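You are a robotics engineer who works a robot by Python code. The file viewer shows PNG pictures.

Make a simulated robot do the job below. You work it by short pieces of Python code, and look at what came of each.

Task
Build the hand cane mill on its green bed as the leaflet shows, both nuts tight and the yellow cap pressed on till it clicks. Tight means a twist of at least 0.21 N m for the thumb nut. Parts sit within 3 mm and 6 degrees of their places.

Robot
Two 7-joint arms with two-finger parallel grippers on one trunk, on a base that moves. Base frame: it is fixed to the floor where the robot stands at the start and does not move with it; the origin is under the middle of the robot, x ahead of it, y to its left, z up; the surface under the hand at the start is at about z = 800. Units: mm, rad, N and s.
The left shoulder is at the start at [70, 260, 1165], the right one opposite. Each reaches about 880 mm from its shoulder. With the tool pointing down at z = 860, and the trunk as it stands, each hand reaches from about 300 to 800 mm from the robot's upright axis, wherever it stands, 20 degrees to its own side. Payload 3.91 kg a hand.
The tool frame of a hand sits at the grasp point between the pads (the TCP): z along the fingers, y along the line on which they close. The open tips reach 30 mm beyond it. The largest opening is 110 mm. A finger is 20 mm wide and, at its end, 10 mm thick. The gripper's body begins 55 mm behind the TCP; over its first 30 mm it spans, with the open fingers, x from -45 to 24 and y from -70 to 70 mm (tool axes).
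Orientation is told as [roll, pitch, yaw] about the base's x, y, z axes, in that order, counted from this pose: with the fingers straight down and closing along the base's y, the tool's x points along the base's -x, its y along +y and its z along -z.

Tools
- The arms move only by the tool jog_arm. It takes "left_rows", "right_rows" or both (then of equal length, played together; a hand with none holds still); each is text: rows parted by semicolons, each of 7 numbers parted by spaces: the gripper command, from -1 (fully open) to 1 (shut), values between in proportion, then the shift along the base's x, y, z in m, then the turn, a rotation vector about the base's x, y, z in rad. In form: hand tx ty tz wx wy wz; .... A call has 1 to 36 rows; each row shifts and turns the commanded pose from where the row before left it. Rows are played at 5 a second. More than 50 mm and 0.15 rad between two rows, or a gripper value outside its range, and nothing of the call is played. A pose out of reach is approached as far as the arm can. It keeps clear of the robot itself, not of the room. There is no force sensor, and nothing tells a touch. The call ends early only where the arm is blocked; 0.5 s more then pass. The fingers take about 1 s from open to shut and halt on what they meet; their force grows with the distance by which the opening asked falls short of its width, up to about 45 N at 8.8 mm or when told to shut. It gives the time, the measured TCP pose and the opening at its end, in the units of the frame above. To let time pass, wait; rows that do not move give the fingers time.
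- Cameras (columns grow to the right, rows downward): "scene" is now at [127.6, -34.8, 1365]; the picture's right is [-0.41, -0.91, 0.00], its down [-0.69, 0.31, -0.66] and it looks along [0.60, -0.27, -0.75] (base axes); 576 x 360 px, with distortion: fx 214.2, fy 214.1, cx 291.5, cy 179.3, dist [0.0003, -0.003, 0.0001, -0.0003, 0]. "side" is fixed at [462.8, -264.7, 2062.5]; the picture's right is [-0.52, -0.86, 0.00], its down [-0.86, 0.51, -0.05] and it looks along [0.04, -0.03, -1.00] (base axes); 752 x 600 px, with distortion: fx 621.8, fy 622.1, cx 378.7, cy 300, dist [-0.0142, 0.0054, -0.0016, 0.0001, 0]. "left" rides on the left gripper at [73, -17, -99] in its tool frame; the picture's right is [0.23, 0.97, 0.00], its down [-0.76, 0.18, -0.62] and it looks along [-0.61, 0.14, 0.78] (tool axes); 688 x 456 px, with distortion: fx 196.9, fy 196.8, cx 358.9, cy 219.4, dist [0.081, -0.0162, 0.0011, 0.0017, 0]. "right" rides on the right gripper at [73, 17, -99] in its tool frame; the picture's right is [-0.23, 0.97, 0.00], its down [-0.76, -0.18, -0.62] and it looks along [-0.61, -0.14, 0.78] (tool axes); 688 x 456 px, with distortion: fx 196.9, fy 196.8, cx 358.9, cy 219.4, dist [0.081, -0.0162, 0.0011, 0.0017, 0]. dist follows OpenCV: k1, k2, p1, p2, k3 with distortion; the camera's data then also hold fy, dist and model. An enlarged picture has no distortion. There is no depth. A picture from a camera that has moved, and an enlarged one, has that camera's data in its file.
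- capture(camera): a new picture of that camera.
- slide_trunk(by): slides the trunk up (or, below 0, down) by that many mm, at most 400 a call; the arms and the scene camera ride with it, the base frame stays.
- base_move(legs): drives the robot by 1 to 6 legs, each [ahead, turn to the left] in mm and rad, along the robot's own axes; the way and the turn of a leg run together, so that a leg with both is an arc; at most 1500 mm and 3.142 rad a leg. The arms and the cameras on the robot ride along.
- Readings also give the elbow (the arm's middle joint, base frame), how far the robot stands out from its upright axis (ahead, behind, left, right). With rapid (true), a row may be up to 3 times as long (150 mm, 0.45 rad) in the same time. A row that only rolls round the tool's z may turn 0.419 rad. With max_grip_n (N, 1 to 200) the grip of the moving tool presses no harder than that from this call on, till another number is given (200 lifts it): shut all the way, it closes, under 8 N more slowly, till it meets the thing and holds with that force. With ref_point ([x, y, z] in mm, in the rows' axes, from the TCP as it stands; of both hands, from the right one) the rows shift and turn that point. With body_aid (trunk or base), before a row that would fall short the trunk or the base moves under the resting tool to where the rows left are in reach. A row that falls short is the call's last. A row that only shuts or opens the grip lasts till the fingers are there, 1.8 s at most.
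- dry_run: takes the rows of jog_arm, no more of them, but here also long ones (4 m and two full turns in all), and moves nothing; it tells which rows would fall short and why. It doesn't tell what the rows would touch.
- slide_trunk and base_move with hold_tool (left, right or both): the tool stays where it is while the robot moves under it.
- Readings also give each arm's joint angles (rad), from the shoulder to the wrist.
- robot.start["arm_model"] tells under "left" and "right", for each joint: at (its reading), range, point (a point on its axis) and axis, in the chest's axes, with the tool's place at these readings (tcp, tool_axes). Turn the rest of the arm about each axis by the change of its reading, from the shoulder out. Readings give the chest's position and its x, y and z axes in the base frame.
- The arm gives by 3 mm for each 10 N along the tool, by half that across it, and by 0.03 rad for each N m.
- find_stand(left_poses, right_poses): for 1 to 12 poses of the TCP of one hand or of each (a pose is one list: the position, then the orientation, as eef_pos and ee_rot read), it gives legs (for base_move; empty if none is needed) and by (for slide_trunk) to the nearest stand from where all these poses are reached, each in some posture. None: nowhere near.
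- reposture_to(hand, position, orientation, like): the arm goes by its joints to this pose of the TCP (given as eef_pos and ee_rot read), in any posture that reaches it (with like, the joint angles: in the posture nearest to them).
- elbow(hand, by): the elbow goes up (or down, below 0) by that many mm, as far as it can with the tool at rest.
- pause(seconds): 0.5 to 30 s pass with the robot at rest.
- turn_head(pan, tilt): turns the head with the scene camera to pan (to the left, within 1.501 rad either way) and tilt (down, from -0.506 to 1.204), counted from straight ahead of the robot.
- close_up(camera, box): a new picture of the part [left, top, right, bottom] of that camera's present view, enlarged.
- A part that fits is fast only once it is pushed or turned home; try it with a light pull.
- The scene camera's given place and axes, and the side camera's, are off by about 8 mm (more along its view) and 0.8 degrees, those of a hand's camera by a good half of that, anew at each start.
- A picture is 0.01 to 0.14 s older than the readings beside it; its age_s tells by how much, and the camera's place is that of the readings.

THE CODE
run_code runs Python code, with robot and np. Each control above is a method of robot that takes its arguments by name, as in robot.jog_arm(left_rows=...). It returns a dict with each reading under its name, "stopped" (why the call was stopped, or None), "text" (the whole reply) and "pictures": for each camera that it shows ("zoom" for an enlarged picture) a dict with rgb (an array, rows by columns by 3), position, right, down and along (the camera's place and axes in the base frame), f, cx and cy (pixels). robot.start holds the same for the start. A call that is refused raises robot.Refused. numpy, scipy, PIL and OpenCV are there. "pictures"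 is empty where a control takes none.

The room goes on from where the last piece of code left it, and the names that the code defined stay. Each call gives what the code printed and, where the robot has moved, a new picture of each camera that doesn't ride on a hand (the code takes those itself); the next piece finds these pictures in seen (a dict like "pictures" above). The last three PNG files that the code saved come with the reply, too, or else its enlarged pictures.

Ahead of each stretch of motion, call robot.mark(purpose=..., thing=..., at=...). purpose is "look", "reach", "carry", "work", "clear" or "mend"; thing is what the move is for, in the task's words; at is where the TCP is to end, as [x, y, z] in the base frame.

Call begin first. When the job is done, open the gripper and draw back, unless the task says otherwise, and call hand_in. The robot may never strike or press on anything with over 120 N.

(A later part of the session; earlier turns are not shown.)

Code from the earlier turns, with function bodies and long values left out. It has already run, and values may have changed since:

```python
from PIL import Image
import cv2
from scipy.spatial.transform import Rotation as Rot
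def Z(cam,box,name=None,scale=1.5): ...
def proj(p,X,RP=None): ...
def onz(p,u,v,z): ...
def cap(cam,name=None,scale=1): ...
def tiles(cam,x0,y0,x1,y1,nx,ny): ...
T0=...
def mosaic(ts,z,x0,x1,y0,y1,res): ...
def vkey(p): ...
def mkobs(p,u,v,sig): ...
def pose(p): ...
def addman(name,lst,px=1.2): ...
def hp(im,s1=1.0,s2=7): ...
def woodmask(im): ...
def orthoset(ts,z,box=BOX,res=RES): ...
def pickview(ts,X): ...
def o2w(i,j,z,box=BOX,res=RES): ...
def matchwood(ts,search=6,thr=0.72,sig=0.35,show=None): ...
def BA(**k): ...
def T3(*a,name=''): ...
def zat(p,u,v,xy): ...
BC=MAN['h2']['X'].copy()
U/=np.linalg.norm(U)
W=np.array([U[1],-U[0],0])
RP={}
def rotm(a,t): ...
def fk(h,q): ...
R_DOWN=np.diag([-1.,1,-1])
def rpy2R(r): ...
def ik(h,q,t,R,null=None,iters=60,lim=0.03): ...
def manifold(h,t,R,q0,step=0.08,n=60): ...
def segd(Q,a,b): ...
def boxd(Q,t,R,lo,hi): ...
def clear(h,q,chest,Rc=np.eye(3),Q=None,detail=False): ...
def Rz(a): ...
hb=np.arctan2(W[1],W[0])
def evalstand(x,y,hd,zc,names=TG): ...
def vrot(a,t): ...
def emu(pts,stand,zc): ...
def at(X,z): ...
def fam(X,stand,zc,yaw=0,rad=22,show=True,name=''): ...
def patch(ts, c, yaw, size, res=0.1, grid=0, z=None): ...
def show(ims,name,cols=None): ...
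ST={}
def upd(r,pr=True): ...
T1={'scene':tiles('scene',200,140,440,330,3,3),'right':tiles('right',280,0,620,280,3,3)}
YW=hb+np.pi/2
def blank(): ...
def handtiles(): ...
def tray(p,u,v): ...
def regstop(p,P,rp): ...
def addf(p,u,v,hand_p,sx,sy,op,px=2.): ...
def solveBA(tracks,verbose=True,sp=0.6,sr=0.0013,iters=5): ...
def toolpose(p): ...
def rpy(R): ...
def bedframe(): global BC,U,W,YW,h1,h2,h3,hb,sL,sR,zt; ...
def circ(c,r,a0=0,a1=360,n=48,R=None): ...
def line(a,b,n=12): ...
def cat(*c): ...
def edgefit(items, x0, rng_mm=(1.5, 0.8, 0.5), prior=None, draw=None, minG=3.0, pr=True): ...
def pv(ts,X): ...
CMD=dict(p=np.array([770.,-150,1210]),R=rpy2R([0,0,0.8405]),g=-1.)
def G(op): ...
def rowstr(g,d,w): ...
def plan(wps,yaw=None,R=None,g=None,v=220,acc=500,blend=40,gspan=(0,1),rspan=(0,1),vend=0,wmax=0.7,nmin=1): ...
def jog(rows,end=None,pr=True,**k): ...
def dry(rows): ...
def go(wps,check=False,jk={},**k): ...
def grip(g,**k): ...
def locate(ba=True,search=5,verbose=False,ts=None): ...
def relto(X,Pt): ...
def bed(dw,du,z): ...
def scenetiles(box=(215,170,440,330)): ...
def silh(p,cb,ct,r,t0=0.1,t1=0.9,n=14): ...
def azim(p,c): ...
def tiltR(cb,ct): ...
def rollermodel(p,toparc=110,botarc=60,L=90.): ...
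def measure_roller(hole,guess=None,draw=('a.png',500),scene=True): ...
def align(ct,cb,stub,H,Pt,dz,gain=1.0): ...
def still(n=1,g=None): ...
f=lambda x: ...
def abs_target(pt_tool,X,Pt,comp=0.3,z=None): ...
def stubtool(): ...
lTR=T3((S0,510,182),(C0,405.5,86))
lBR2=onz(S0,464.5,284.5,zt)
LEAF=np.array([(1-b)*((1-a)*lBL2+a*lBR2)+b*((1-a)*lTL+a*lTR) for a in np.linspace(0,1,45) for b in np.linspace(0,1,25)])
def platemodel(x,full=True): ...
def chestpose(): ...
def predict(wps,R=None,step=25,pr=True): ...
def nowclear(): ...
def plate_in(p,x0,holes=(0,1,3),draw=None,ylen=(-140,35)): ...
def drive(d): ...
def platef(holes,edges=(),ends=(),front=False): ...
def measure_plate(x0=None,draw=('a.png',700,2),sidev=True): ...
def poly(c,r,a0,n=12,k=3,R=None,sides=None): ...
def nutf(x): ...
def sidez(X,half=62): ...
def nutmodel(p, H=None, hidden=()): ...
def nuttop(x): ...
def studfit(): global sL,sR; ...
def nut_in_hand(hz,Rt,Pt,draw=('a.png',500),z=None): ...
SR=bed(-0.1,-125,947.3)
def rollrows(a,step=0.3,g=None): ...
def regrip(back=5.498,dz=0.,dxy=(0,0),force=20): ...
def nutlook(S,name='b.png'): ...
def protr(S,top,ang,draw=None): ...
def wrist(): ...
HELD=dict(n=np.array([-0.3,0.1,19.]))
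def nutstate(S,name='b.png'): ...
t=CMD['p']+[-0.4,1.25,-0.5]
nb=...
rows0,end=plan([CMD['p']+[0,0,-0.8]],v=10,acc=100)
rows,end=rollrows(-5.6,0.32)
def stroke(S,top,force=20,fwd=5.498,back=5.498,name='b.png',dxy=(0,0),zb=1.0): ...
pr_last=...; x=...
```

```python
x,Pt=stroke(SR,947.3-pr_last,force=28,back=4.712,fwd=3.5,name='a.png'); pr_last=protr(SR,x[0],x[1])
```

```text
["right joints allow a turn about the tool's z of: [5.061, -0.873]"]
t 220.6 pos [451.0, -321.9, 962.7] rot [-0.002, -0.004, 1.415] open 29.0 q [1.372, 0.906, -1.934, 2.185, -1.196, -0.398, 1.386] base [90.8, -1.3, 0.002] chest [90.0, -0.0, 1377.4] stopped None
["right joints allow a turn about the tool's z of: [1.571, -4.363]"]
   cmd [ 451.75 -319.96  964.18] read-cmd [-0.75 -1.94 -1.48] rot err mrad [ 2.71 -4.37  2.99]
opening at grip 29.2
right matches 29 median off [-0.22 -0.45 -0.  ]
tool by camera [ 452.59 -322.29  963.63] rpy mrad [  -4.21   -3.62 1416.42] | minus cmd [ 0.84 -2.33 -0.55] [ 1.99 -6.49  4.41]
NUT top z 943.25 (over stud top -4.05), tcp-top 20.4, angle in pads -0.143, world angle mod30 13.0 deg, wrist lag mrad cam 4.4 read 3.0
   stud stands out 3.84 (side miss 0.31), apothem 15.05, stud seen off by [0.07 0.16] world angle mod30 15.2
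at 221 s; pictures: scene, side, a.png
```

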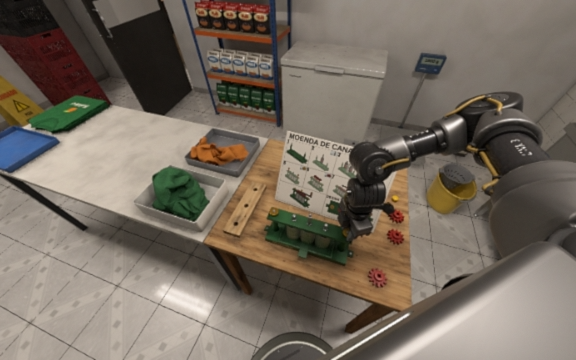

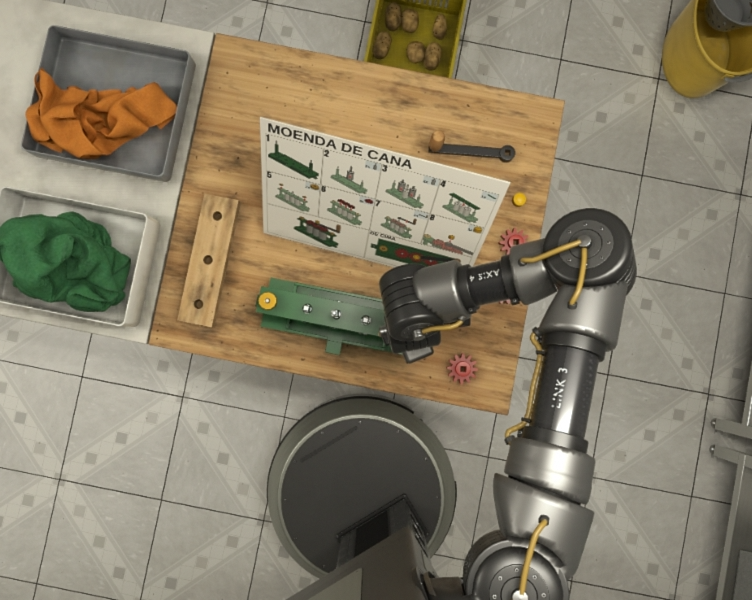

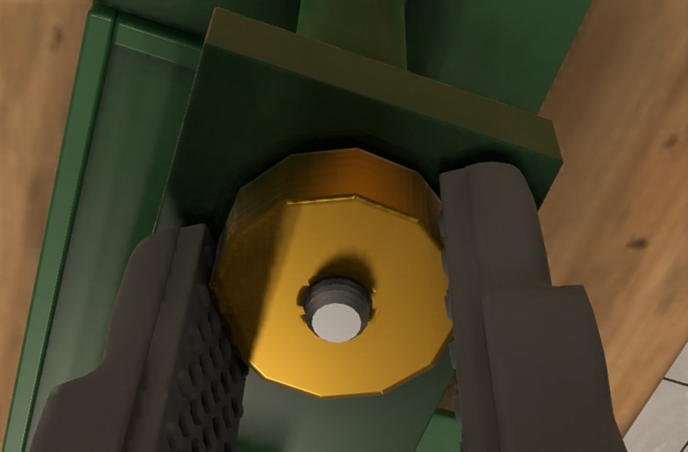

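```python
rows,end=rollrows(-0.35,0.09); jog(rows,end)
w1=wrist(); x,Pt=nutlook(SR,'a.png'); protr(SR,x[0],x[1]);
```

```text
t 221.9 pos [451.1, -322.0, 962.7] rot [-0.003, -0.009, 1.083] open 29.4 q [1.356, 0.909, -1.911, 2.183, -1.208, -0.398, 1.714] base [90.8, -1.3, 0.002] chest [89.7, -0.3, 1377.4] stopped None
["right joints allow a turn about the tool's z of: [1.222, -4.712]"]
   cmd [ 451.75 -319.96  964.18] read-cmd [-0.65 -2.04 -1.48] rot err mrad [ 5.56 -8.72 20.98]
right matches 20 median off [-0.15 -0.42 -0.  ]
tool by camera [ 452.63 -322.52  963.44] rpy mrad [  -3.28   -7.69 1085.26] | minus cmd [ 0.88 -2.56 -0.74] [ 4.29 -8.33 23.24]
NUT top z 943.24 (over stud top -4.06), tcp-top 20.2, angle in pads 0.127, world angle mod30 9.5 deg, wrist lag mrad cam 23.2 read 21.0
   stud stands out 3.75 (side miss 0.11), apothem 15.11, stud seen off by [-0.11 -0.1 ] world angle mod30 1.5
at 222 s; pictures: scene, side, a.png
```

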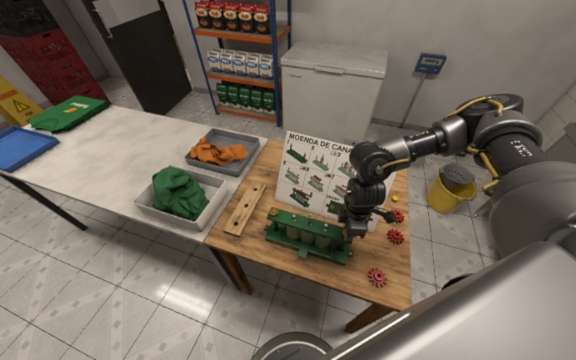

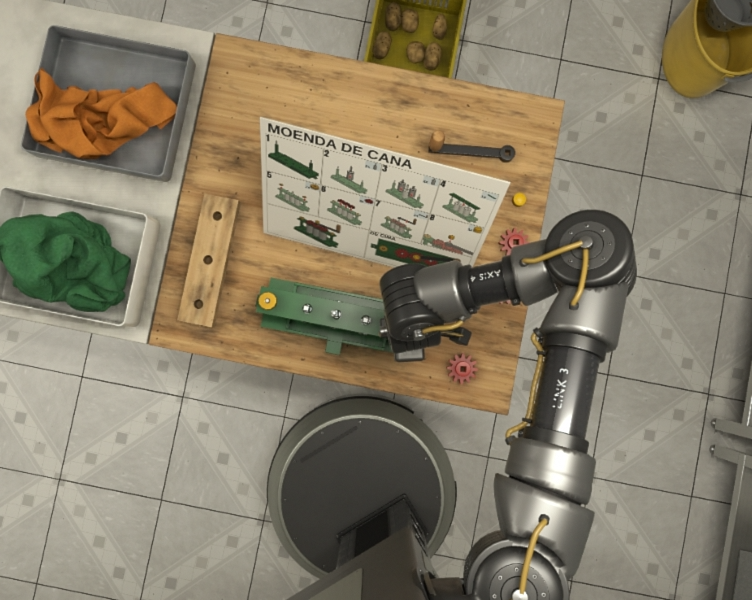

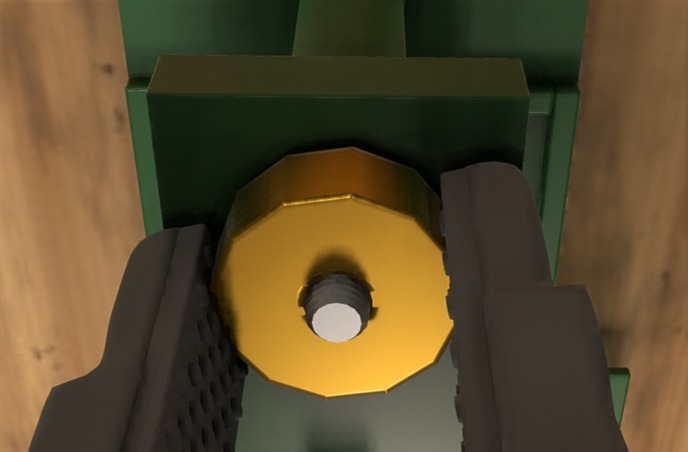

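```python
robot.mark(purpose='clear',thing='second thumb nut',at=[*np.round(SR[:2],1),1000])
grip(G(46)); w2=wrist(); print('spring back mrad',(w2-w1)*1e3)
S=scenetiles((215,170,440,330)); matchwood(S,sig=0.3); BA(verbose=False,iters=3); bedframe()
def sq(c,h,a,R=None,k=6): return poly(c,h,a,n=4,k=k,R=R)
def scz(X,hw=48,hh=30):
    u,v=proj(cap('scene'),X)[0]; return Z('scene',[int(u-hw),int(v-hh),int(u+hw),int(v+hh)],None,2)
GE={}
for k,a0,nm in (('gear1',7,'a'),('gear2',-5,'b'),('gear3',11,'c')):
    X=RP[k]; vs=[pv(T0['side'],X),pv(T0['scene'],X),scz(X),pv(T1['right'],X)]
    x=edgefit([(p,lambda x:sq(x[:3],x[4],x[3])) for p in vs],[*X[:2],822,hb+np.radians(a0),5.9],rng_mm=(2,1,.5),pr=False)
    x=edgefit([(p,lambda x:cat(sq(x[:3],x[4],x[3]),circ(x[:3],x[5],n=24))) for p in vs],[*x,14.3],rng_mm=(.8,.5,.4),draw=(nm+'.png',330,4))
    GE[k]=x; print(k,'square vs bed deg',np.degrees(x[3]-hb))
```

```text
t 222.6 pos [450.1, -322.1, 963.2] rot [0.0, -0.005, 1.061] open 46.3 q [1.354, 0.913, -1.911, 2.185, -1.208, -0.4, 1.733] base [90.7, -1.3, 0.002] chest [89.2, -0.9, 1376.6] stopped None
["right joints allow a turn about the tool's z of: [1.222, -4.712]"]
   cmd [ 451.75 -319.96  964.18] read-cmd [-1.65 -2.14 -0.98] rot err mrad [ 3.44 -4.21 -1.  ]
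spring back mrad [-22.   -20.86 -19.  ]
scene matches 88 median off [ 0.14  0.   -0.  ]
fit [321.996, -386.827, 824.92, -0.592, 5.784, 14.193] n 143 med 0.08 inl 0.83
gear1 square vs bed deg 7.764481611193609
fit [414.88, -543.635, 824.735, -0.822, 5.776, 14.615] n 188 med 0.12 inl 0.75
gear2 square vs bed deg -5.379710386290326
fit [488.259, -602.874, 825.095, -0.563, 5.898, 12.79] n 131 med 0.32 inl 0.44
gear3 square vs bed deg 9.464393003898966
at 223 s; pictures: scene, side, a.png, b.png, c.png
```

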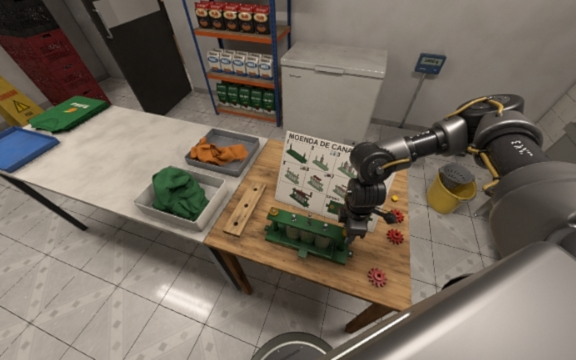

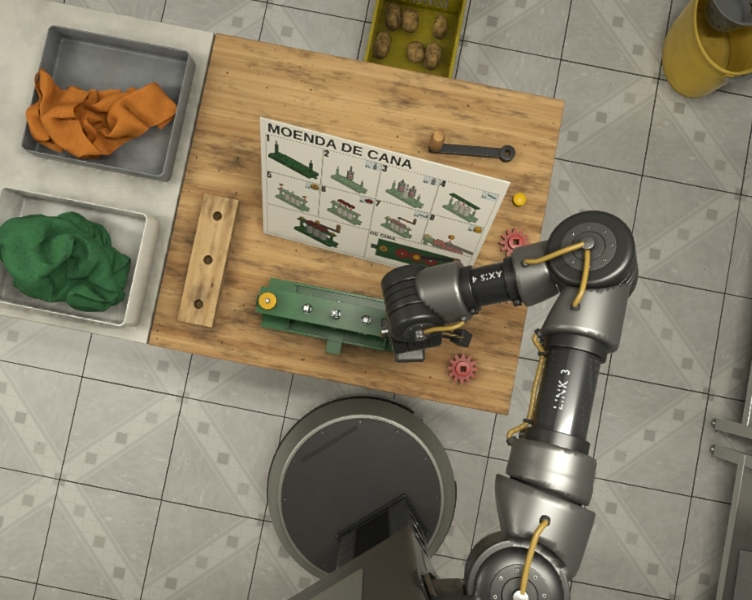

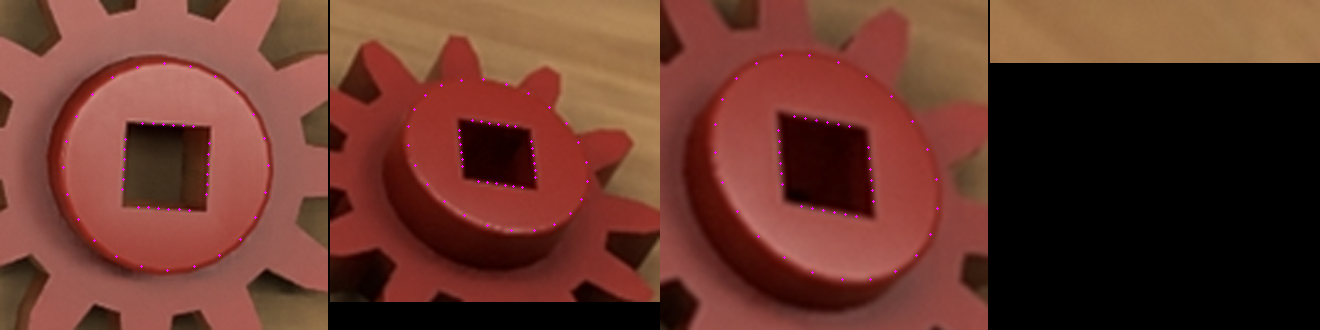

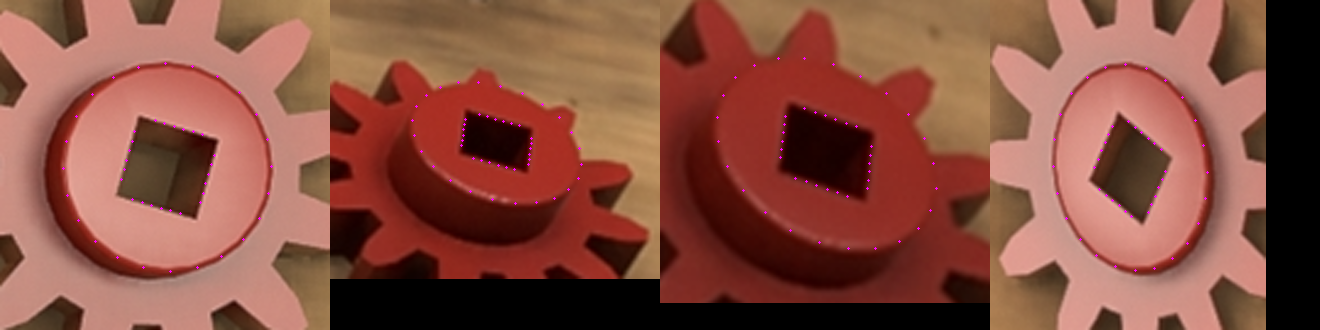

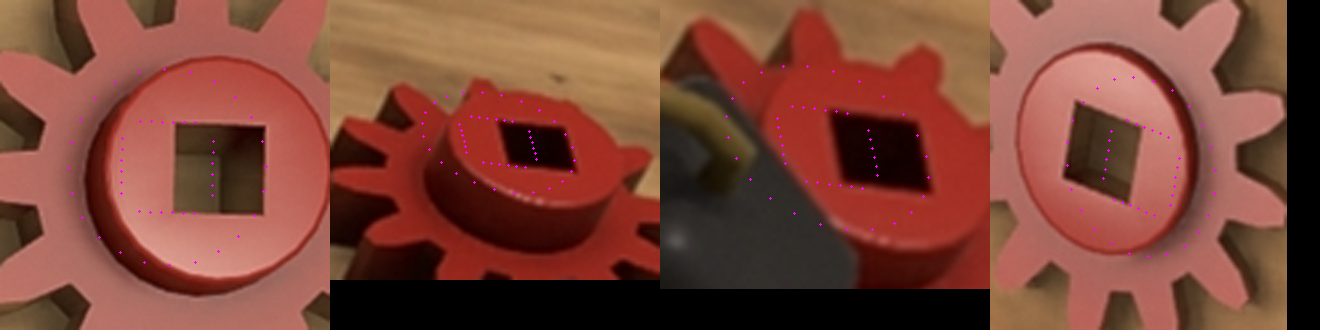

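```python
X=np.array([484.6,-608.8,824.8]); vs=[pv(T0['side'],X),pv(T0['scene'],X),pv(T1['right'],X),pv(T0['right'],X)]
x=edgefit([(p,lambda x:sq(x[:3],x[4],x[3])) for p in vs],[*X,hb+np.radians(10),5.8],rng_mm=(1.5,1,.5),draw=('a.png',300,4)); GE['gear3']=x; print(np.degrees(x[3]-hb))
# precise leaflet corners from enlarged views
pa=Z('side',[460,140,560,220],'b.png',1); pb=pv(T0['scene'],lTR); Image.fromarray(pb['rgb']).save('c.png'); print(proj(pa,lTR),proj(pb,lTR))
def report(wps,yaw):
    ch,Rc=chestpose(); q=np.array(ST['right_joint angles']); p=CMD['p'].copy(); R=rpy2R([0,0,yaw])
    for w in wps:
        w=np.array(w,float); n=max(1,int(np.linalg.norm(w-p)/20)); lo={}
        for i in range(1,n+1):
            q,ok=ik('right',q,Rc.T@(p+(w-p)*i/n-ch),Rc.T@R)
            for k,v in clear('right',q,ch,Rc,detail=True).items(): lo[k]=min(lo.get(k,1e9),int(v))
        p=w; print('  to',w.round(),q,ok,lo)
g3=GE['gear3'][:3]
report([at(SR,1000),at(g3-40*U-60*W,950),at(g3,890),at(g3,834)],YW-0.08)
print('gear3 dw,du',(g3-BC)@W,(g3-BC)@U,'leaflet TR',(lTR-BC)@W,(lTR-BC)@U,'BR',(lBR2-BC)@W,(lBR2-BC)@U)
```

```text
fit [484.649, -608.607, 824.892, -0.569, 5.783] n 96 med 0.05 inl 1.00
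9.089859276174087
[[377.97 315.29]] [[378.84   3.53]]
  to [ 453. -323. 1000.] [ 1.44  0.92 -1.88  2.26 -1.29 -0.33  2.12] True {'upper': 250, 'fore': 255, 'j5': 243, 'j6': 238, 'flange': 200, 'body': 165, 'cam': 236, 'fing': 125}
  to [ 413. -599.  950.] [ 1.33  1.47 -1.94  1.72 -0.97 -0.11  1.04] True {'upper': 258, 'fore': 168, 'j5': 152, 'j6': 106, 'flange': 86, 'body': 42, 'cam': 149, 'fing': 31}
  to [ 485. -609.  890.] [ 1.23  1.21 -1.98  1.36 -0.84  0.03  0.99] True {'upper': 295, 'fore': 79, 'j5': 75, 'j6': 19, 'flange': 27, 'body': 30, 'cam': 115, 'fing': 61}
  to [ 485. -609.  834.] [ 1.1   1.11 -2.    1.2  -0.7   0.08  0.99] True {'upper': 255, 'fore': 46, 'j5': 42, 'j6': 10, 'flange': 27, 'body': 29, 'cam': 114, 'fing': 61}
gear3 dw,du 214.03018420372476 -317.3300380933209 leaflet TR 260.96340105894274 -244.1273940907923 BR 112.57459025242787 -235.87979508301157
at 223 s; pictures: a.png, b.png, c.png
```

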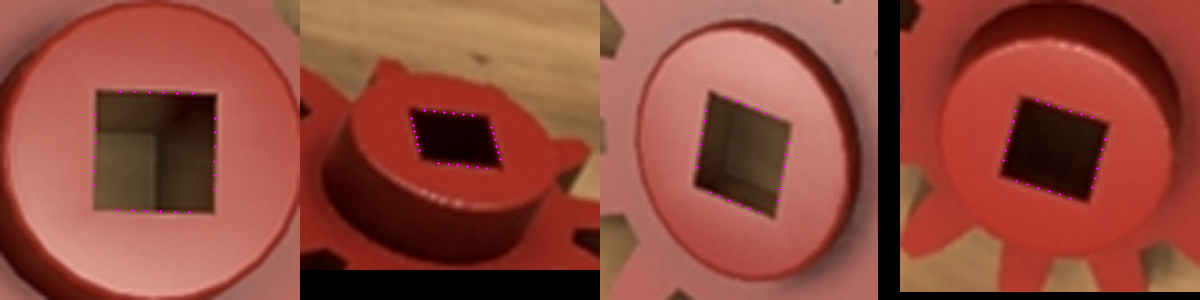

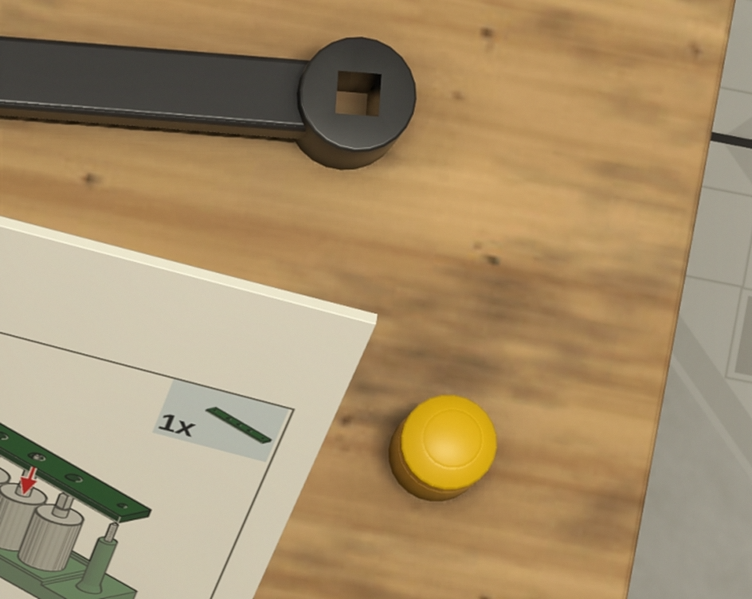

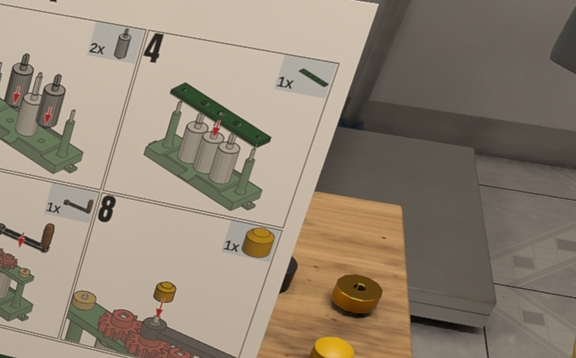

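```python
ch,Rc=chestpose(); P,A,t,R=fk('right',np.array(ST['right_joint angles'])); P=P@Rc.T+ch; A=A@Rc.T; t=Rc@t+ch
sh=np.array(ST['right_eef_pos'])-t; P+=sh; print(sh,P[4],P[5],A[4],A[5])
def cyl(c,a,r,l0,l1):
    a=a/np.linalg.norm(a); e=np.cross(a,[0,0,1.]); e/=np.linalg.norm(e); Rm=np.array([e,np.cross(a,e),a]).T
    return np.vstack([circ(c+a*l,r,R=Rm,n=40)[0] for l in (l0,l1)])
def overlay(p,sets,name):
    im=p['rgb'].copy()
    for X,col in sets:
        for u,v in proj(p,X): cv2.circle(im,(int(u),int(v)),2,col,-1)
    Image.fromarray(im).save(name)
sets=[(cyl(P[5],A[5],38,-50,50),(255,0,0)),(cyl(P[4],A[4],42,-50,50),(0,255,0)),(np.array([P[5]+A[5]*l for l in range(0,81,10)]),(0,255,255))]
overlay(Z('scene',[320,110,448,250],None,2),sets,'a.png'); overlay(Z('side',[350,240,510,380],None,1.4),sets,'b.png')
```

```text
[-1.11  1.54 -0.47] [ 477.61 -333.6  1224.69] [ 449.44 -322.99 1153.2 ] [ 0.87 -0.31 -0.39] [0.34 0.94 0.01]
at 223 s; pictures: a.png, b.png
```

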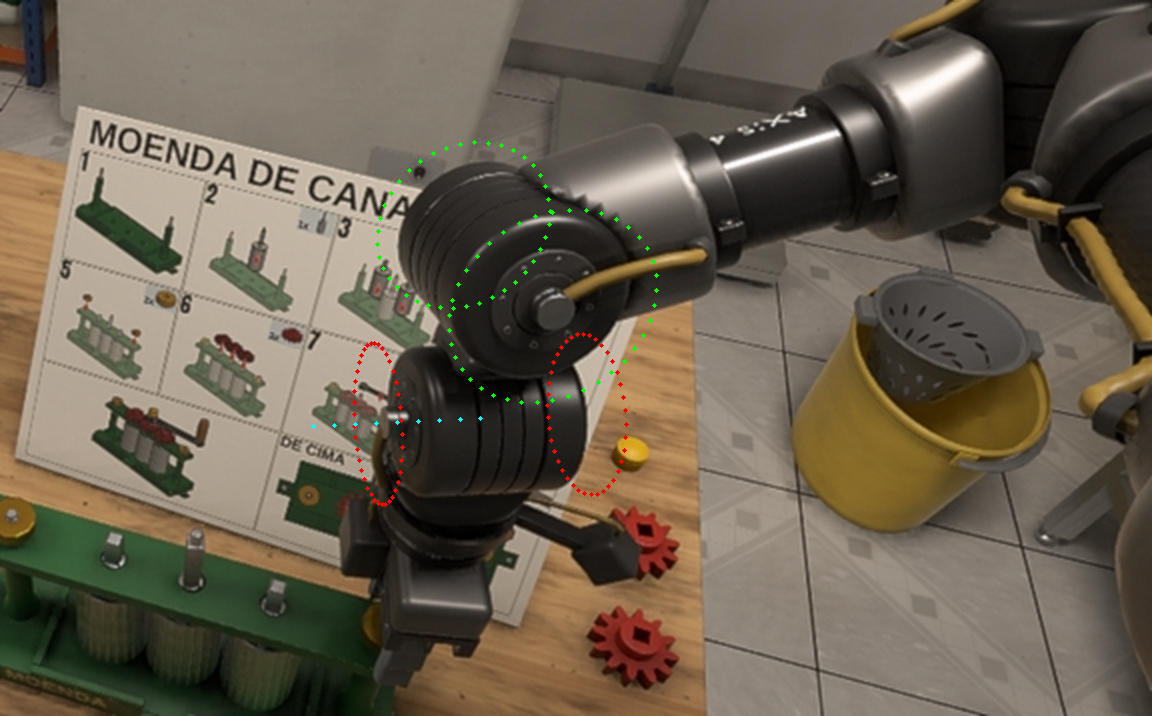

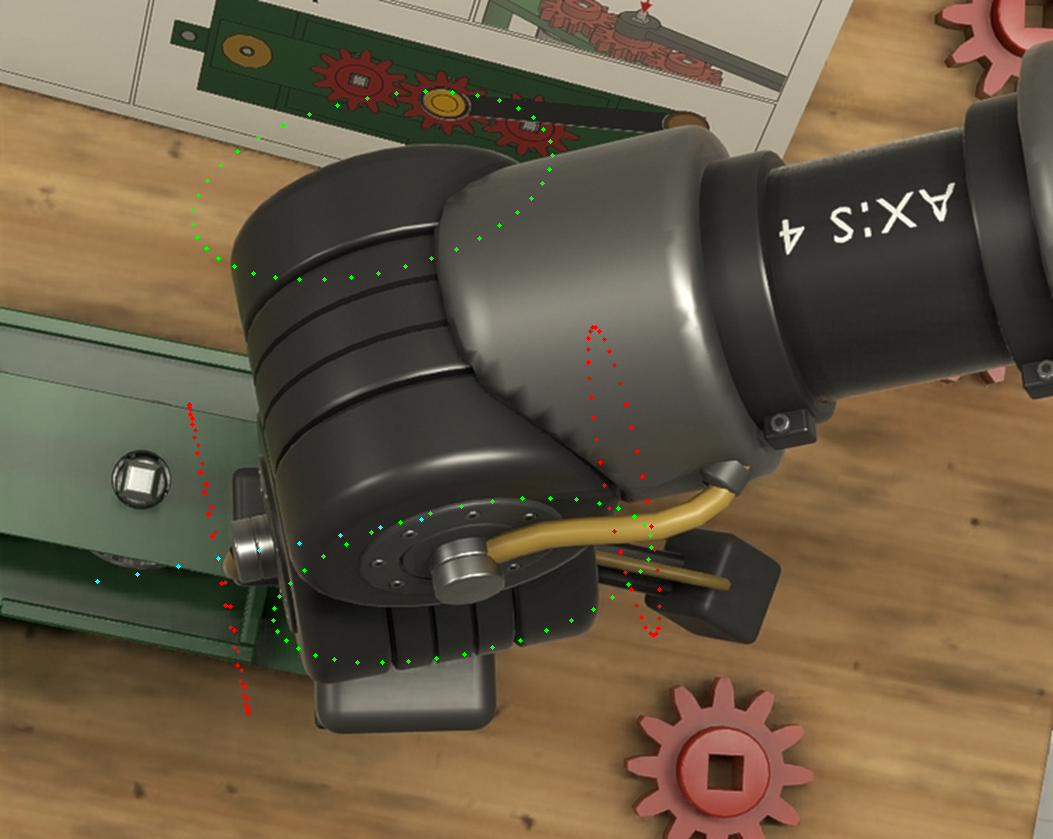

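```python
def clear(h,q,chest,Rc=np.eye(3),Q=None,detail=False):
    Q=(LEAF if Q is None else Q); Q=(Q-chest)@Rc; P,A,t,R=fk(h,q)
    d=dict(upper=segd(Q,P[1],P[3])-65,fore=segd(Q,P[3],P[4])-46,j5=segd(Q,P[4]-15*A[4],P[4]+15*A[4])-46,j6=segd(Q,P[5]-15*A[5],P[5]+15*A[5])-42,
      flange=segd(Q,P[5],t-95*R[:,2])-45,body=boxd(Q,t,R,[-46,-72,-130],[28,72,-55]),cam=boxd(Q,t,R,[40,-10,-150],[110,50,-92]),fing=boxd(Q,t,R,[-12,-65,-55],[12,65,30]))
    return d if detail else min(d.values())
ERR=np.array([0.5,-2.5,-0.8])
g3=GE['gear3'][:3]; y3=GE['gear3'][3]+np.pi/2-np.pi/12
robot.mark(purpose='reach',thing='gear for the middle shaft',at=[*np.round(g3[:2],1),834])
wps=[CMD['p']+[0,0,45],at(g3-25*U-75*W,955),at(g3-ERR,900),at(g3-ERR,868)]
report(wps,y3)
rows,end=plan(wps,R=rpy2R([0,0,y3]),yaw=y3,v=190,acc=260,blend=[20,50,15],rspan=(.1,.7),g=G(78),gspan=(.15,.7))
t=dry(rows); assert 'every row' in t
jog(rows+still(1,end['g']),end); nowclear()
ts,Rt,Pt=locate()
hz=Z('right',[270,95,450,235],'a.png',1.5)
def gearfit(p,x0,z=None,draw=None,rng=(1.5,.7,.4)):
    f=(lambda x:sq([x[0],x[1],z],x[3],x[2],k=8))
    return edgefit([(p,f)],[x0[0],x0[1],x0[2],5.79],rng_mm=rng,draw=draw)
xg=gearfit(hz,[*g3[:2],GE['gear3'][3]],824.85); print('gear in tool',Rt.T@(at(xg,824.85)-Pt),'yaw rel deg',np.degrees(xg[2]+np.pi/2-rpy(Rt)[2]))
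```

```text
to [ 452. -320. 1009.] [ 1.46  0.92 -1.88  2.29 -1.31 -0.31  2.18] True {'upper': 242, 'fore': 249, 'j5': 249, 'j6': 242, 'flange': 198, 'body': 159, 'cam': 235, 'fing': 125}
  to [ 412. -577.  955.] [ 1.35  1.47 -1.94  1.8  -1.   -0.15  1.13] True {'upper': 261, 'fore': 174, 'j5': 167, 'j6': 122, 'flange': 93, 'body': 46, 'cam': 156, 'fing': 40}
  to [ 484. -606.  900.] [ 1.26  1.23 -1.97  1.39 -0.86  0.01  1.02] True {'upper': 302, 'fore': 89, 'j5': 89, 'j6': 34, 'flange': 29, 'body': 27, 'cam': 114, 'fing': 59}
  to [ 484. -606.  868.] [ 1.18  1.17 -1.99  1.31 -0.78  0.04  1.02] True {'upper': 280, 'fore': 66, 'j5': 66, 'j6': 26, 'flange': 29, 'body': 26, 'cam': 113, 'fing': 59}
dry: every row is in reach
t 225.9 pos [484.3, -609.3, 869.9] rot [-0.004, -0.007, 0.737] open 78.3 q [1.175, 1.175, -1.997, 1.302, -0.759, 0.044, 1.021] base [90.7, -1.3, 0.002] chest [88.0, -1.1, 1380.2] stopped None
["right joints allow a turn about the tool's z of: [2.094, -4.189]"]
   cmd [ 484.15 -606.11  868.  ] read-cmd [ 0.15 -3.19  1.9 ] rot err mrad [ 1.75 -7.87 -2.97]
clear {'upper': 283, 'fore': 70, 'j5': 70, 'j6': 30, 'flange': 32, 'body': 29, 'cam': 117, 'fing': 62}
right matches 8 median off [ 0.91 -0.19 -0.01]
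tool by camera [ 484.03 -609.07  868.88] rpy mrad [ -4.1   -6.17 736.05] | minus cmd [-0.11 -2.96  0.88] [ 1.12 -7.32 -3.92]
fit [485.01, -608.676, -0.564, 5.863] n 32 med 0.00 inl 1.00
gear in tool [-0.72 -0.18 44.04] yaw rel deg 15.496855662907691
at 226 s; pictures: scene, side, a.png
```

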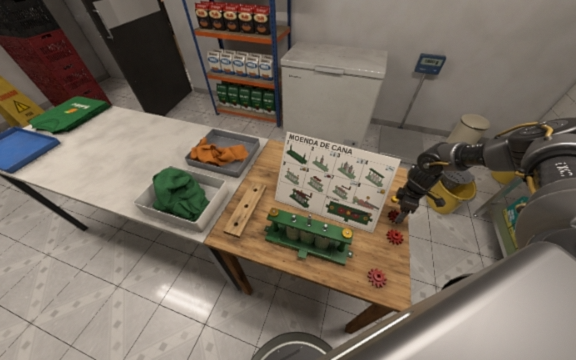

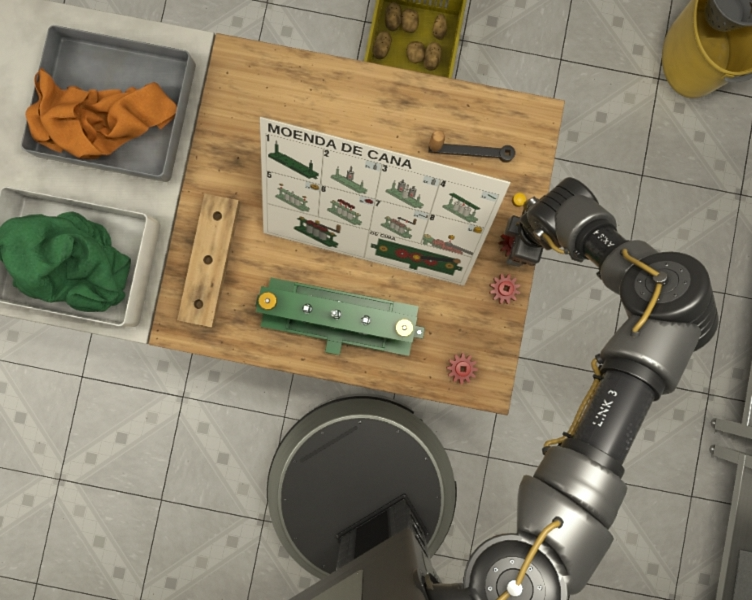

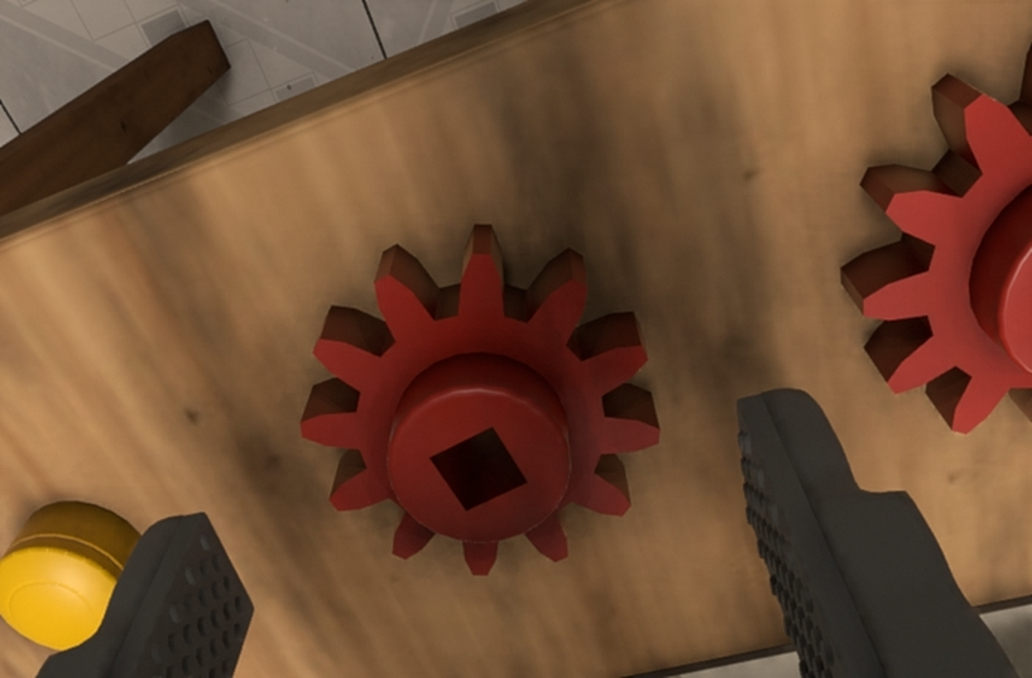

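```python
rows,end=plan([at(CMD['p'],850)+[.4,.2,0],at(CMD['p'],833.8)+[.4,.2,0]],v=45,acc=120,g=G(72),blend=4); jog(rows+still(1,end['g']),end); nowclear()
ts,Rt,Pt=locate(); hz=Z('right',[260,125,460,275],'a.png',1.5)
xg=gearfit(hz,[*g3[:2],GE['gear3'][3]],824.85); off=Rt.T@(at(xg,824.85)-Pt); print('gear in tool',off,'yaw rel deg',np.degrees(xg[2]+np.pi/2-rpy(Rt)[2]))
if abs(off[0])<1.4:
    grip(1.0,max_grip_n=25); hz=Z('right',[260,125,460,275],'b.png',1.5)
```

```text
t 227.5 pos [485.6, -609.4, 833.5] rot [-0.004, -0.007, 0.737] open 73.2 q [1.124, 1.103, -2.061, 1.206, -0.656, 0.091, 1.042] base [90.8, -1.3, 0.002] chest [89.2, -1.0, 1378.1] stopped None
["right joints allow a turn about the tool's z of: [2.269, -4.189]"]
   cmd [ 484.55 -605.91  833.8 ] read-cmd [ 1.05 -3.49 -0.3 ] rot err mrad [ 1.75 -7.87 -2.97]
clear {'upper': 255, 'fore': 50, 'j5': 50, 'j6': 22, 'flange': 31, 'body': 26, 'cam': 113, 'fing': 60}
right matches 3 median off [-0.62 -1.13  0.  ]
tool by camera [ 485.05 -609.29  833.92] rpy mrad [ -3.43  -6.48 735.17] | minus cmd [ 0.5  -3.38  0.12] [ 1.82 -7.11 -4.8 ]
fit [484.965, -608.905, -0.568, 5.869] n 32 med 0.00 inl 1.00
gear in tool [-0.13  0.38  9.07] yaw rel deg 15.357597970900182
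t 228.7 pos [485.6, -609.8, 833.0] rot [-0.004, -0.006, 0.737] open 59.9 q [1.122, 1.101, -2.061, 1.201, -0.654, 0.094, 1.042] base [90.8, -1.3, 0.002] chest [89.2, -0.8, 1378.1] stopped None
["right joints allow a turn about the tool's z of: [2.269, -4.189]"]
   cmd [ 484.55 -605.91  833.8 ] read-cmd [ 1.05 -3.89 -0.8 ] rot err mrad [ 1.08 -7.13 -2.97]
at 229 s; pictures: scene, side, a.png, b.png
```

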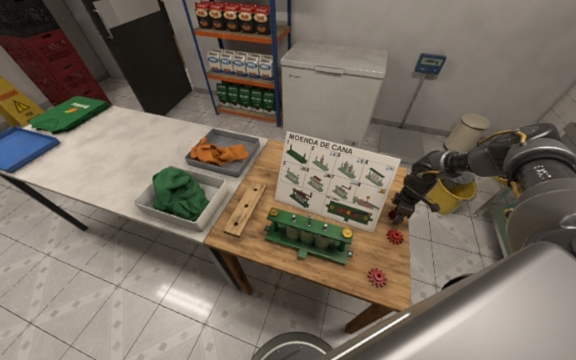

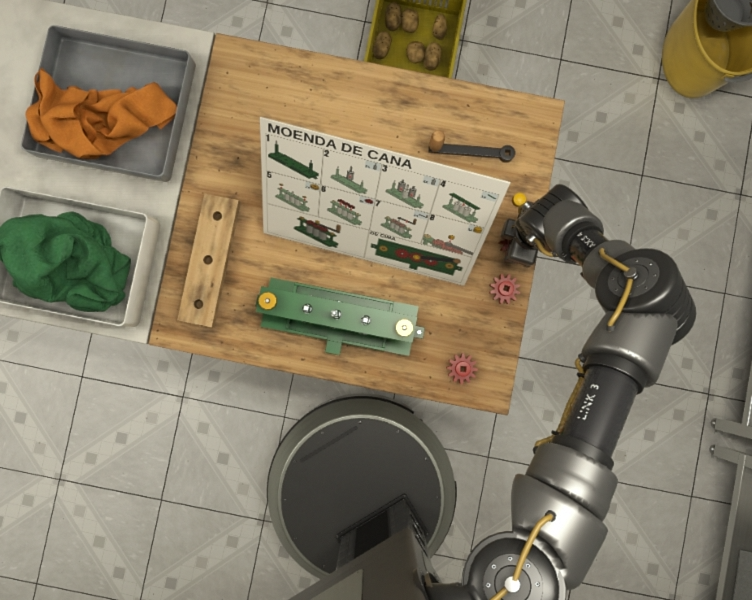

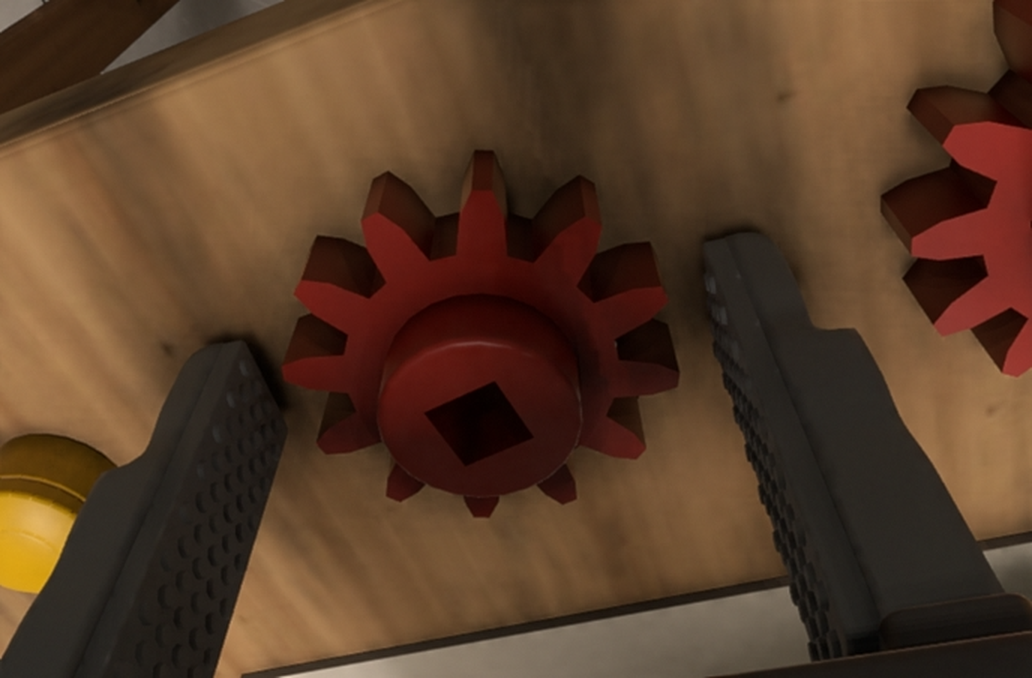

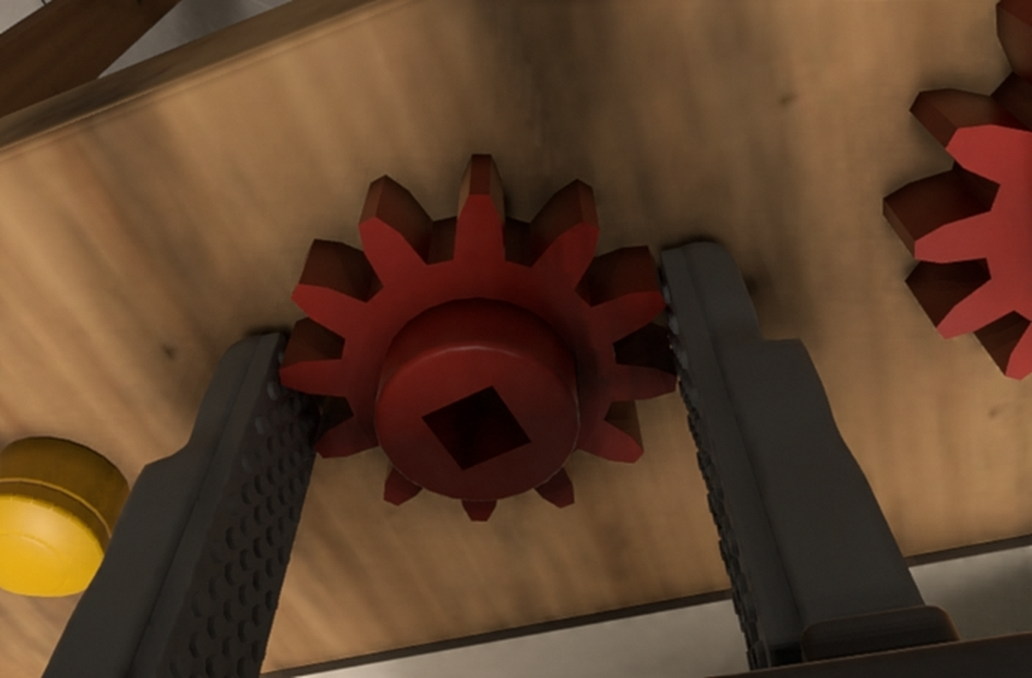

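```python
S=scenetiles((215,170,440,330)); matchwood(S,sig=0.3); BA(verbose=False,iters=3); bedframe()
def shafts(which=(54,0,-54),draw=True):
    dz=Z('side',[275,265,400,365],None,1.5); sz=scz(at(BC,960)); out={}
    for du in which:
        if du==0:
            f=lambda x:cat(sq([x[0],x[1],x[2]],x[4],x[3],k=5),circ([x[0],x[1],x[2]+10],x[5],n=16))
            x=edgefit([(dz,f),(sz,f)],[*bed(0,0,976.5),hb+np.radians(15),5.1,2.6],rng_mm=(1,.6,.4),draw=('b.png',300) if draw else None,pr=False)
        else:
            f=lambda x:sq(x[:3],x[4],x[3],k=5)
            x=edgefit([(dz,f),(sz,f)],[*bed(0,du,952.5),hb,3.8],rng_mm=(1,.6,.4),draw=(('a.png' if du>0 else 'c.png'),300) if draw else None,pr=False)
        out[du]=x; print(du,'dw %.2f du %.2f z %.1f yaw-bed %.1f deg half %.2f'%((x[:2]-BC[:2])@W[:2],(x[:2]-BC[:2])@U[:2],x[2],np.degrees(x[3]-hb),x[4]))
    return out
SH=shafts()
```

```text
scene matches 89 median off [-0.01  0.03  0.  ]
54 dw 0.56 du 53.50 z 950.7 yaw-bed -0.1 deg half 3.82
0 dw 0.40 du 0.35 z 973.8 yaw-bed 15.9 deg half 4.67
-54 dw -0.62 du -54.62 z 951.5 yaw-bed 0.2 deg half 3.72
at 229 s; pictures: a.png, b.png, c.png
```

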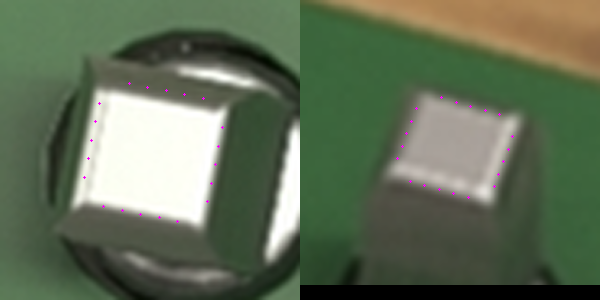

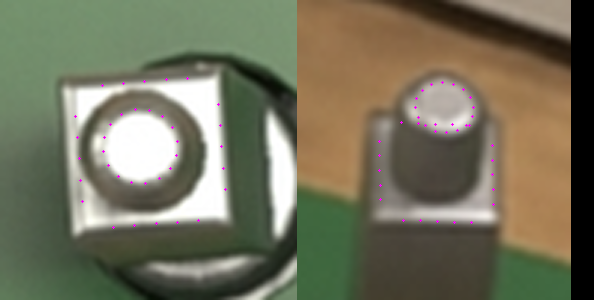

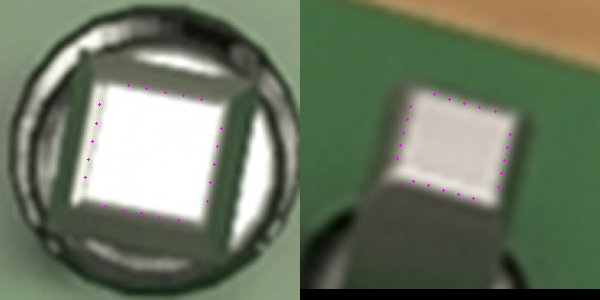

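```python
robot.mark(purpose='carry',thing='gear for the middle shaft',at=[*np.round(BC[:2],1),961])
C0_=np.r_[SH[0][:2],0]; yc=hb+np.radians(15.6)+np.pi/2-np.radians(15.3)+0.002
wps=[CMD['p']+[0,0,55],at(g3-25*U-75*W,965),bed(10,-110,1040),at(C0_-ERR,1040),at(C0_-ERR,1025)]
report(wps,yc)
rows,end=plan(wps,R=rpy2R([0,0,yc]),yaw=yc,v=190,acc=260,blend=[25,50,50,10],rspan=(.2,.8))
t=dry(rows); assert 'every row' in t
jog(rows+still(1),end)
def gearstate(du,Sx,name='a.png',scene=False):
    ts,Rt,Pt=locate(); hz=Z('right',[270,140,440,260],name,1.); Rt,Pt=toolpose(hz); Rm=Rt@R_DOWN.T
    zt_=HELD['z']
    def f(x):
        c=Pt+Rt@np.array([x[0],x[1],zt_]); return sq(c,x[3],x[2],R=Rm,k=8)
    x=edgefit([(hz,f)],[*HELD['xy'],HELD['a'],5.85],rng_mm=(1.2,.6,.3),pr=False); HELD['xy']=x[:2]; HELD['a']=x[2]
    b=Pt+Rt@np.array([x[0],x[1],zt_+24.4]); e=b-np.r_[Sx[:2],0]; ya=(rpy(Rt)[2]+x[2]-Sx[3]+np.pi/4)%(np.pi/2)-np.pi/4
    print('gear in hand',x[:2],'angle %.1f half %.2f'%(np.degrees(x[2]),x[3]),'| bottom - shaft xy',e[:2],'w,u %.2f %.2f'%(e[:2]@W[:2],e[:2]@U[:2]),'bottom z %.1f'%b[2],'yaw - shaft %.1f deg'%np.degrees(ya))
    return e,ya,b,Pt
HELD=dict(z=8.6,xy=np.array([-0.3,0.1]),a=np.radians(15.3))
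gs=gearstate(0,SH[0])
```

```text
to [ 485. -606.  889.] [ 1.29  1.2  -2.08  1.37 -0.79  0.04  0.94] True {'upper': 274, 'fore': 62, 'j5': 62, 'j6': 24, 'flange': 28, 'body': 26, 'cam': 113, 'fing': 63}
  to [ 412. -577.  965.] [ 1.46  1.48 -2.04  1.82 -1.01 -0.14  1.03] True {'upper': 315, 'fore': 100, 'j5': 100, 'j6': 47, 'flange': 37, 'body': 31, 'cam': 119, 'fing': 67}
  to [ 470. -318. 1040.] [ 1.59  0.9  -1.93  2.28 -1.3  -0.21  2.08] True {'upper': 280, 'fore': 182, 'j5': 176, 'j6': 129, 'flange': 96, 'body': 48, 'cam': 154, 'fing': 37}
  to [ 536. -227. 1040.] [ 1.58  0.59 -1.88  2.04 -1.3  -0.12  2.15] True {'upper': 275, 'fore': 290, 'j5': 290, 'j6': 260, 'flange': 217, 'body': 179, 'cam': 246, 'fing': 144}
  to [ 536. -227. 1025.] [ 1.55  0.59 -1.89  2.02 -1.28 -0.15  2.13] True {'upper': 270, 'fore': 288, 'j5': 293, 'j6': 264, 'flange': 223, 'body': 184, 'cam': 251, 'fing': 149}
dry: every row is in reach
t 233.2 pos [534.7, -230.7, 1023.9] rot [-0.006, -0.002, 0.847] open 59.9 q [1.6, 0.585, -1.97, 2.033, -1.215, -0.152, 2.145] base [90.8, -1.3, 0.002] chest [89.5, -0.7, 1377.6] stopped None
["right joints allow a turn about the tool's z of: [0.873, -5.236]"]
   cmd [ 535.93 -226.8  1025.  ] read-cmd [-1.23 -3.9  -1.1 ] rot err mrad [-2.46 -5.82 -3.46]
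right matches 15 median off [-0.35 -1.32 -0.  ]
tool by camera [ 533.96 -229.78 1024.1 ] rpy mrad [ -5.77  -3.06 848.97] | minus cmd [-1.98 -2.98 -0.9 ] [-1.51 -6.35 -1.49]
gear in hand [-0.5  -0.05] angle 15.1 half 5.84 | bottom - shaft xy [-1.9  -0.18] w,u -1.30 -1.40 bottom z 991.1 yaw - shaft -0.4 deg
at 233 s; pictures: scene, side, a.png
```

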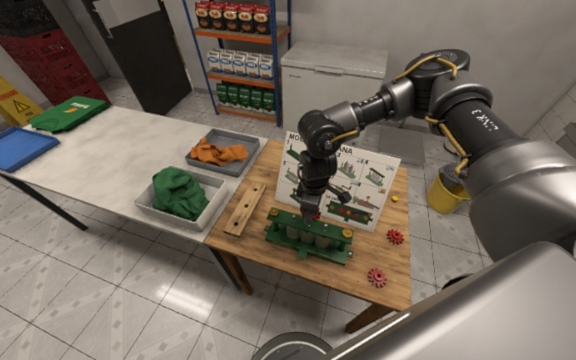

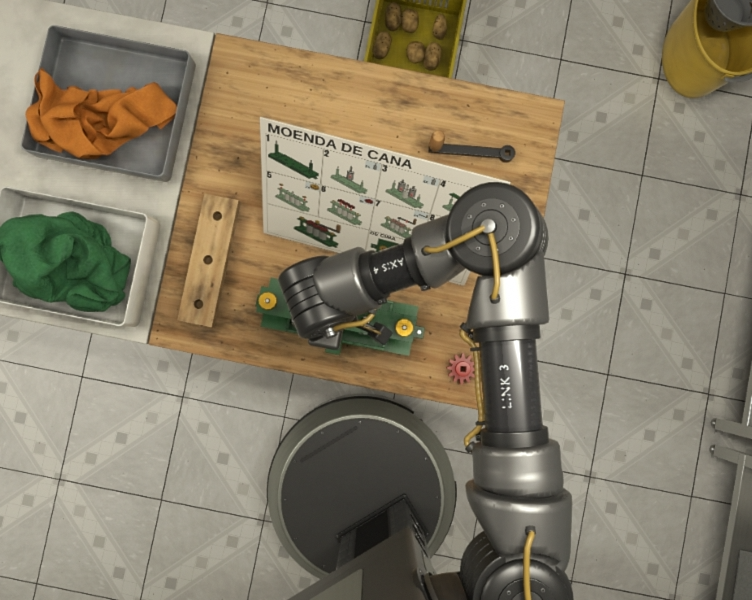

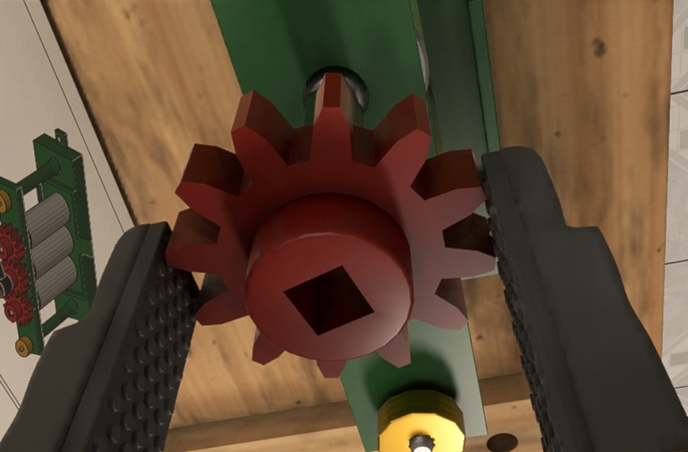

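```python
Rl=Rot.from_rotvec([0.001,0.005,0.004]).as_matrix()@CMD['R']
t=CMD['p']+[1.3,0.1,-3]
rows,end=plan([t,t+[0,0,-9.5]],R=Rl,v=12,acc=60,blend=1.5,rspan=(0,.3)); jog(rows+still(1),end)
gs=gearstate(0,SH[0])
```

```text
t 234.9 pos [536.2, -231.2, 1012.9] rot [0.001, 0.0, 0.85] open 59.9 q [1.574, 0.583, -1.974, 1.998, -1.201, -0.157, 2.112] base [90.8, -1.3, 0.002] chest [89.6, -0.9, 1377.6] stopped None
["right joints allow a turn about the tool's z of: [0.873, -5.236]"]
   cmd [ 537.23 -226.7  1012.5 ] read-cmd [-1.03 -4.5   0.4 ] rot err mrad [-0.34 -4.25 -4.45]
right matches 13 median off [-0.98 -0.7   0.  ]
tool by camera [ 536.58 -230.41 1013.08] rpy mrad [  2.06  -0.5  848.97] | minus cmd [-0.66 -3.71  0.58] [ 0.73 -3.78 -5.49]
gear in hand [-0.5  -0.06] angle 15.2 half 5.83 | bottom - shaft xy [ 0.48 -0.71] w,u 0.83 -0.22 bottom z 980.1 yaw - shaft -0.3 deg
at 235 s; pictures: scene, side, a.png
```

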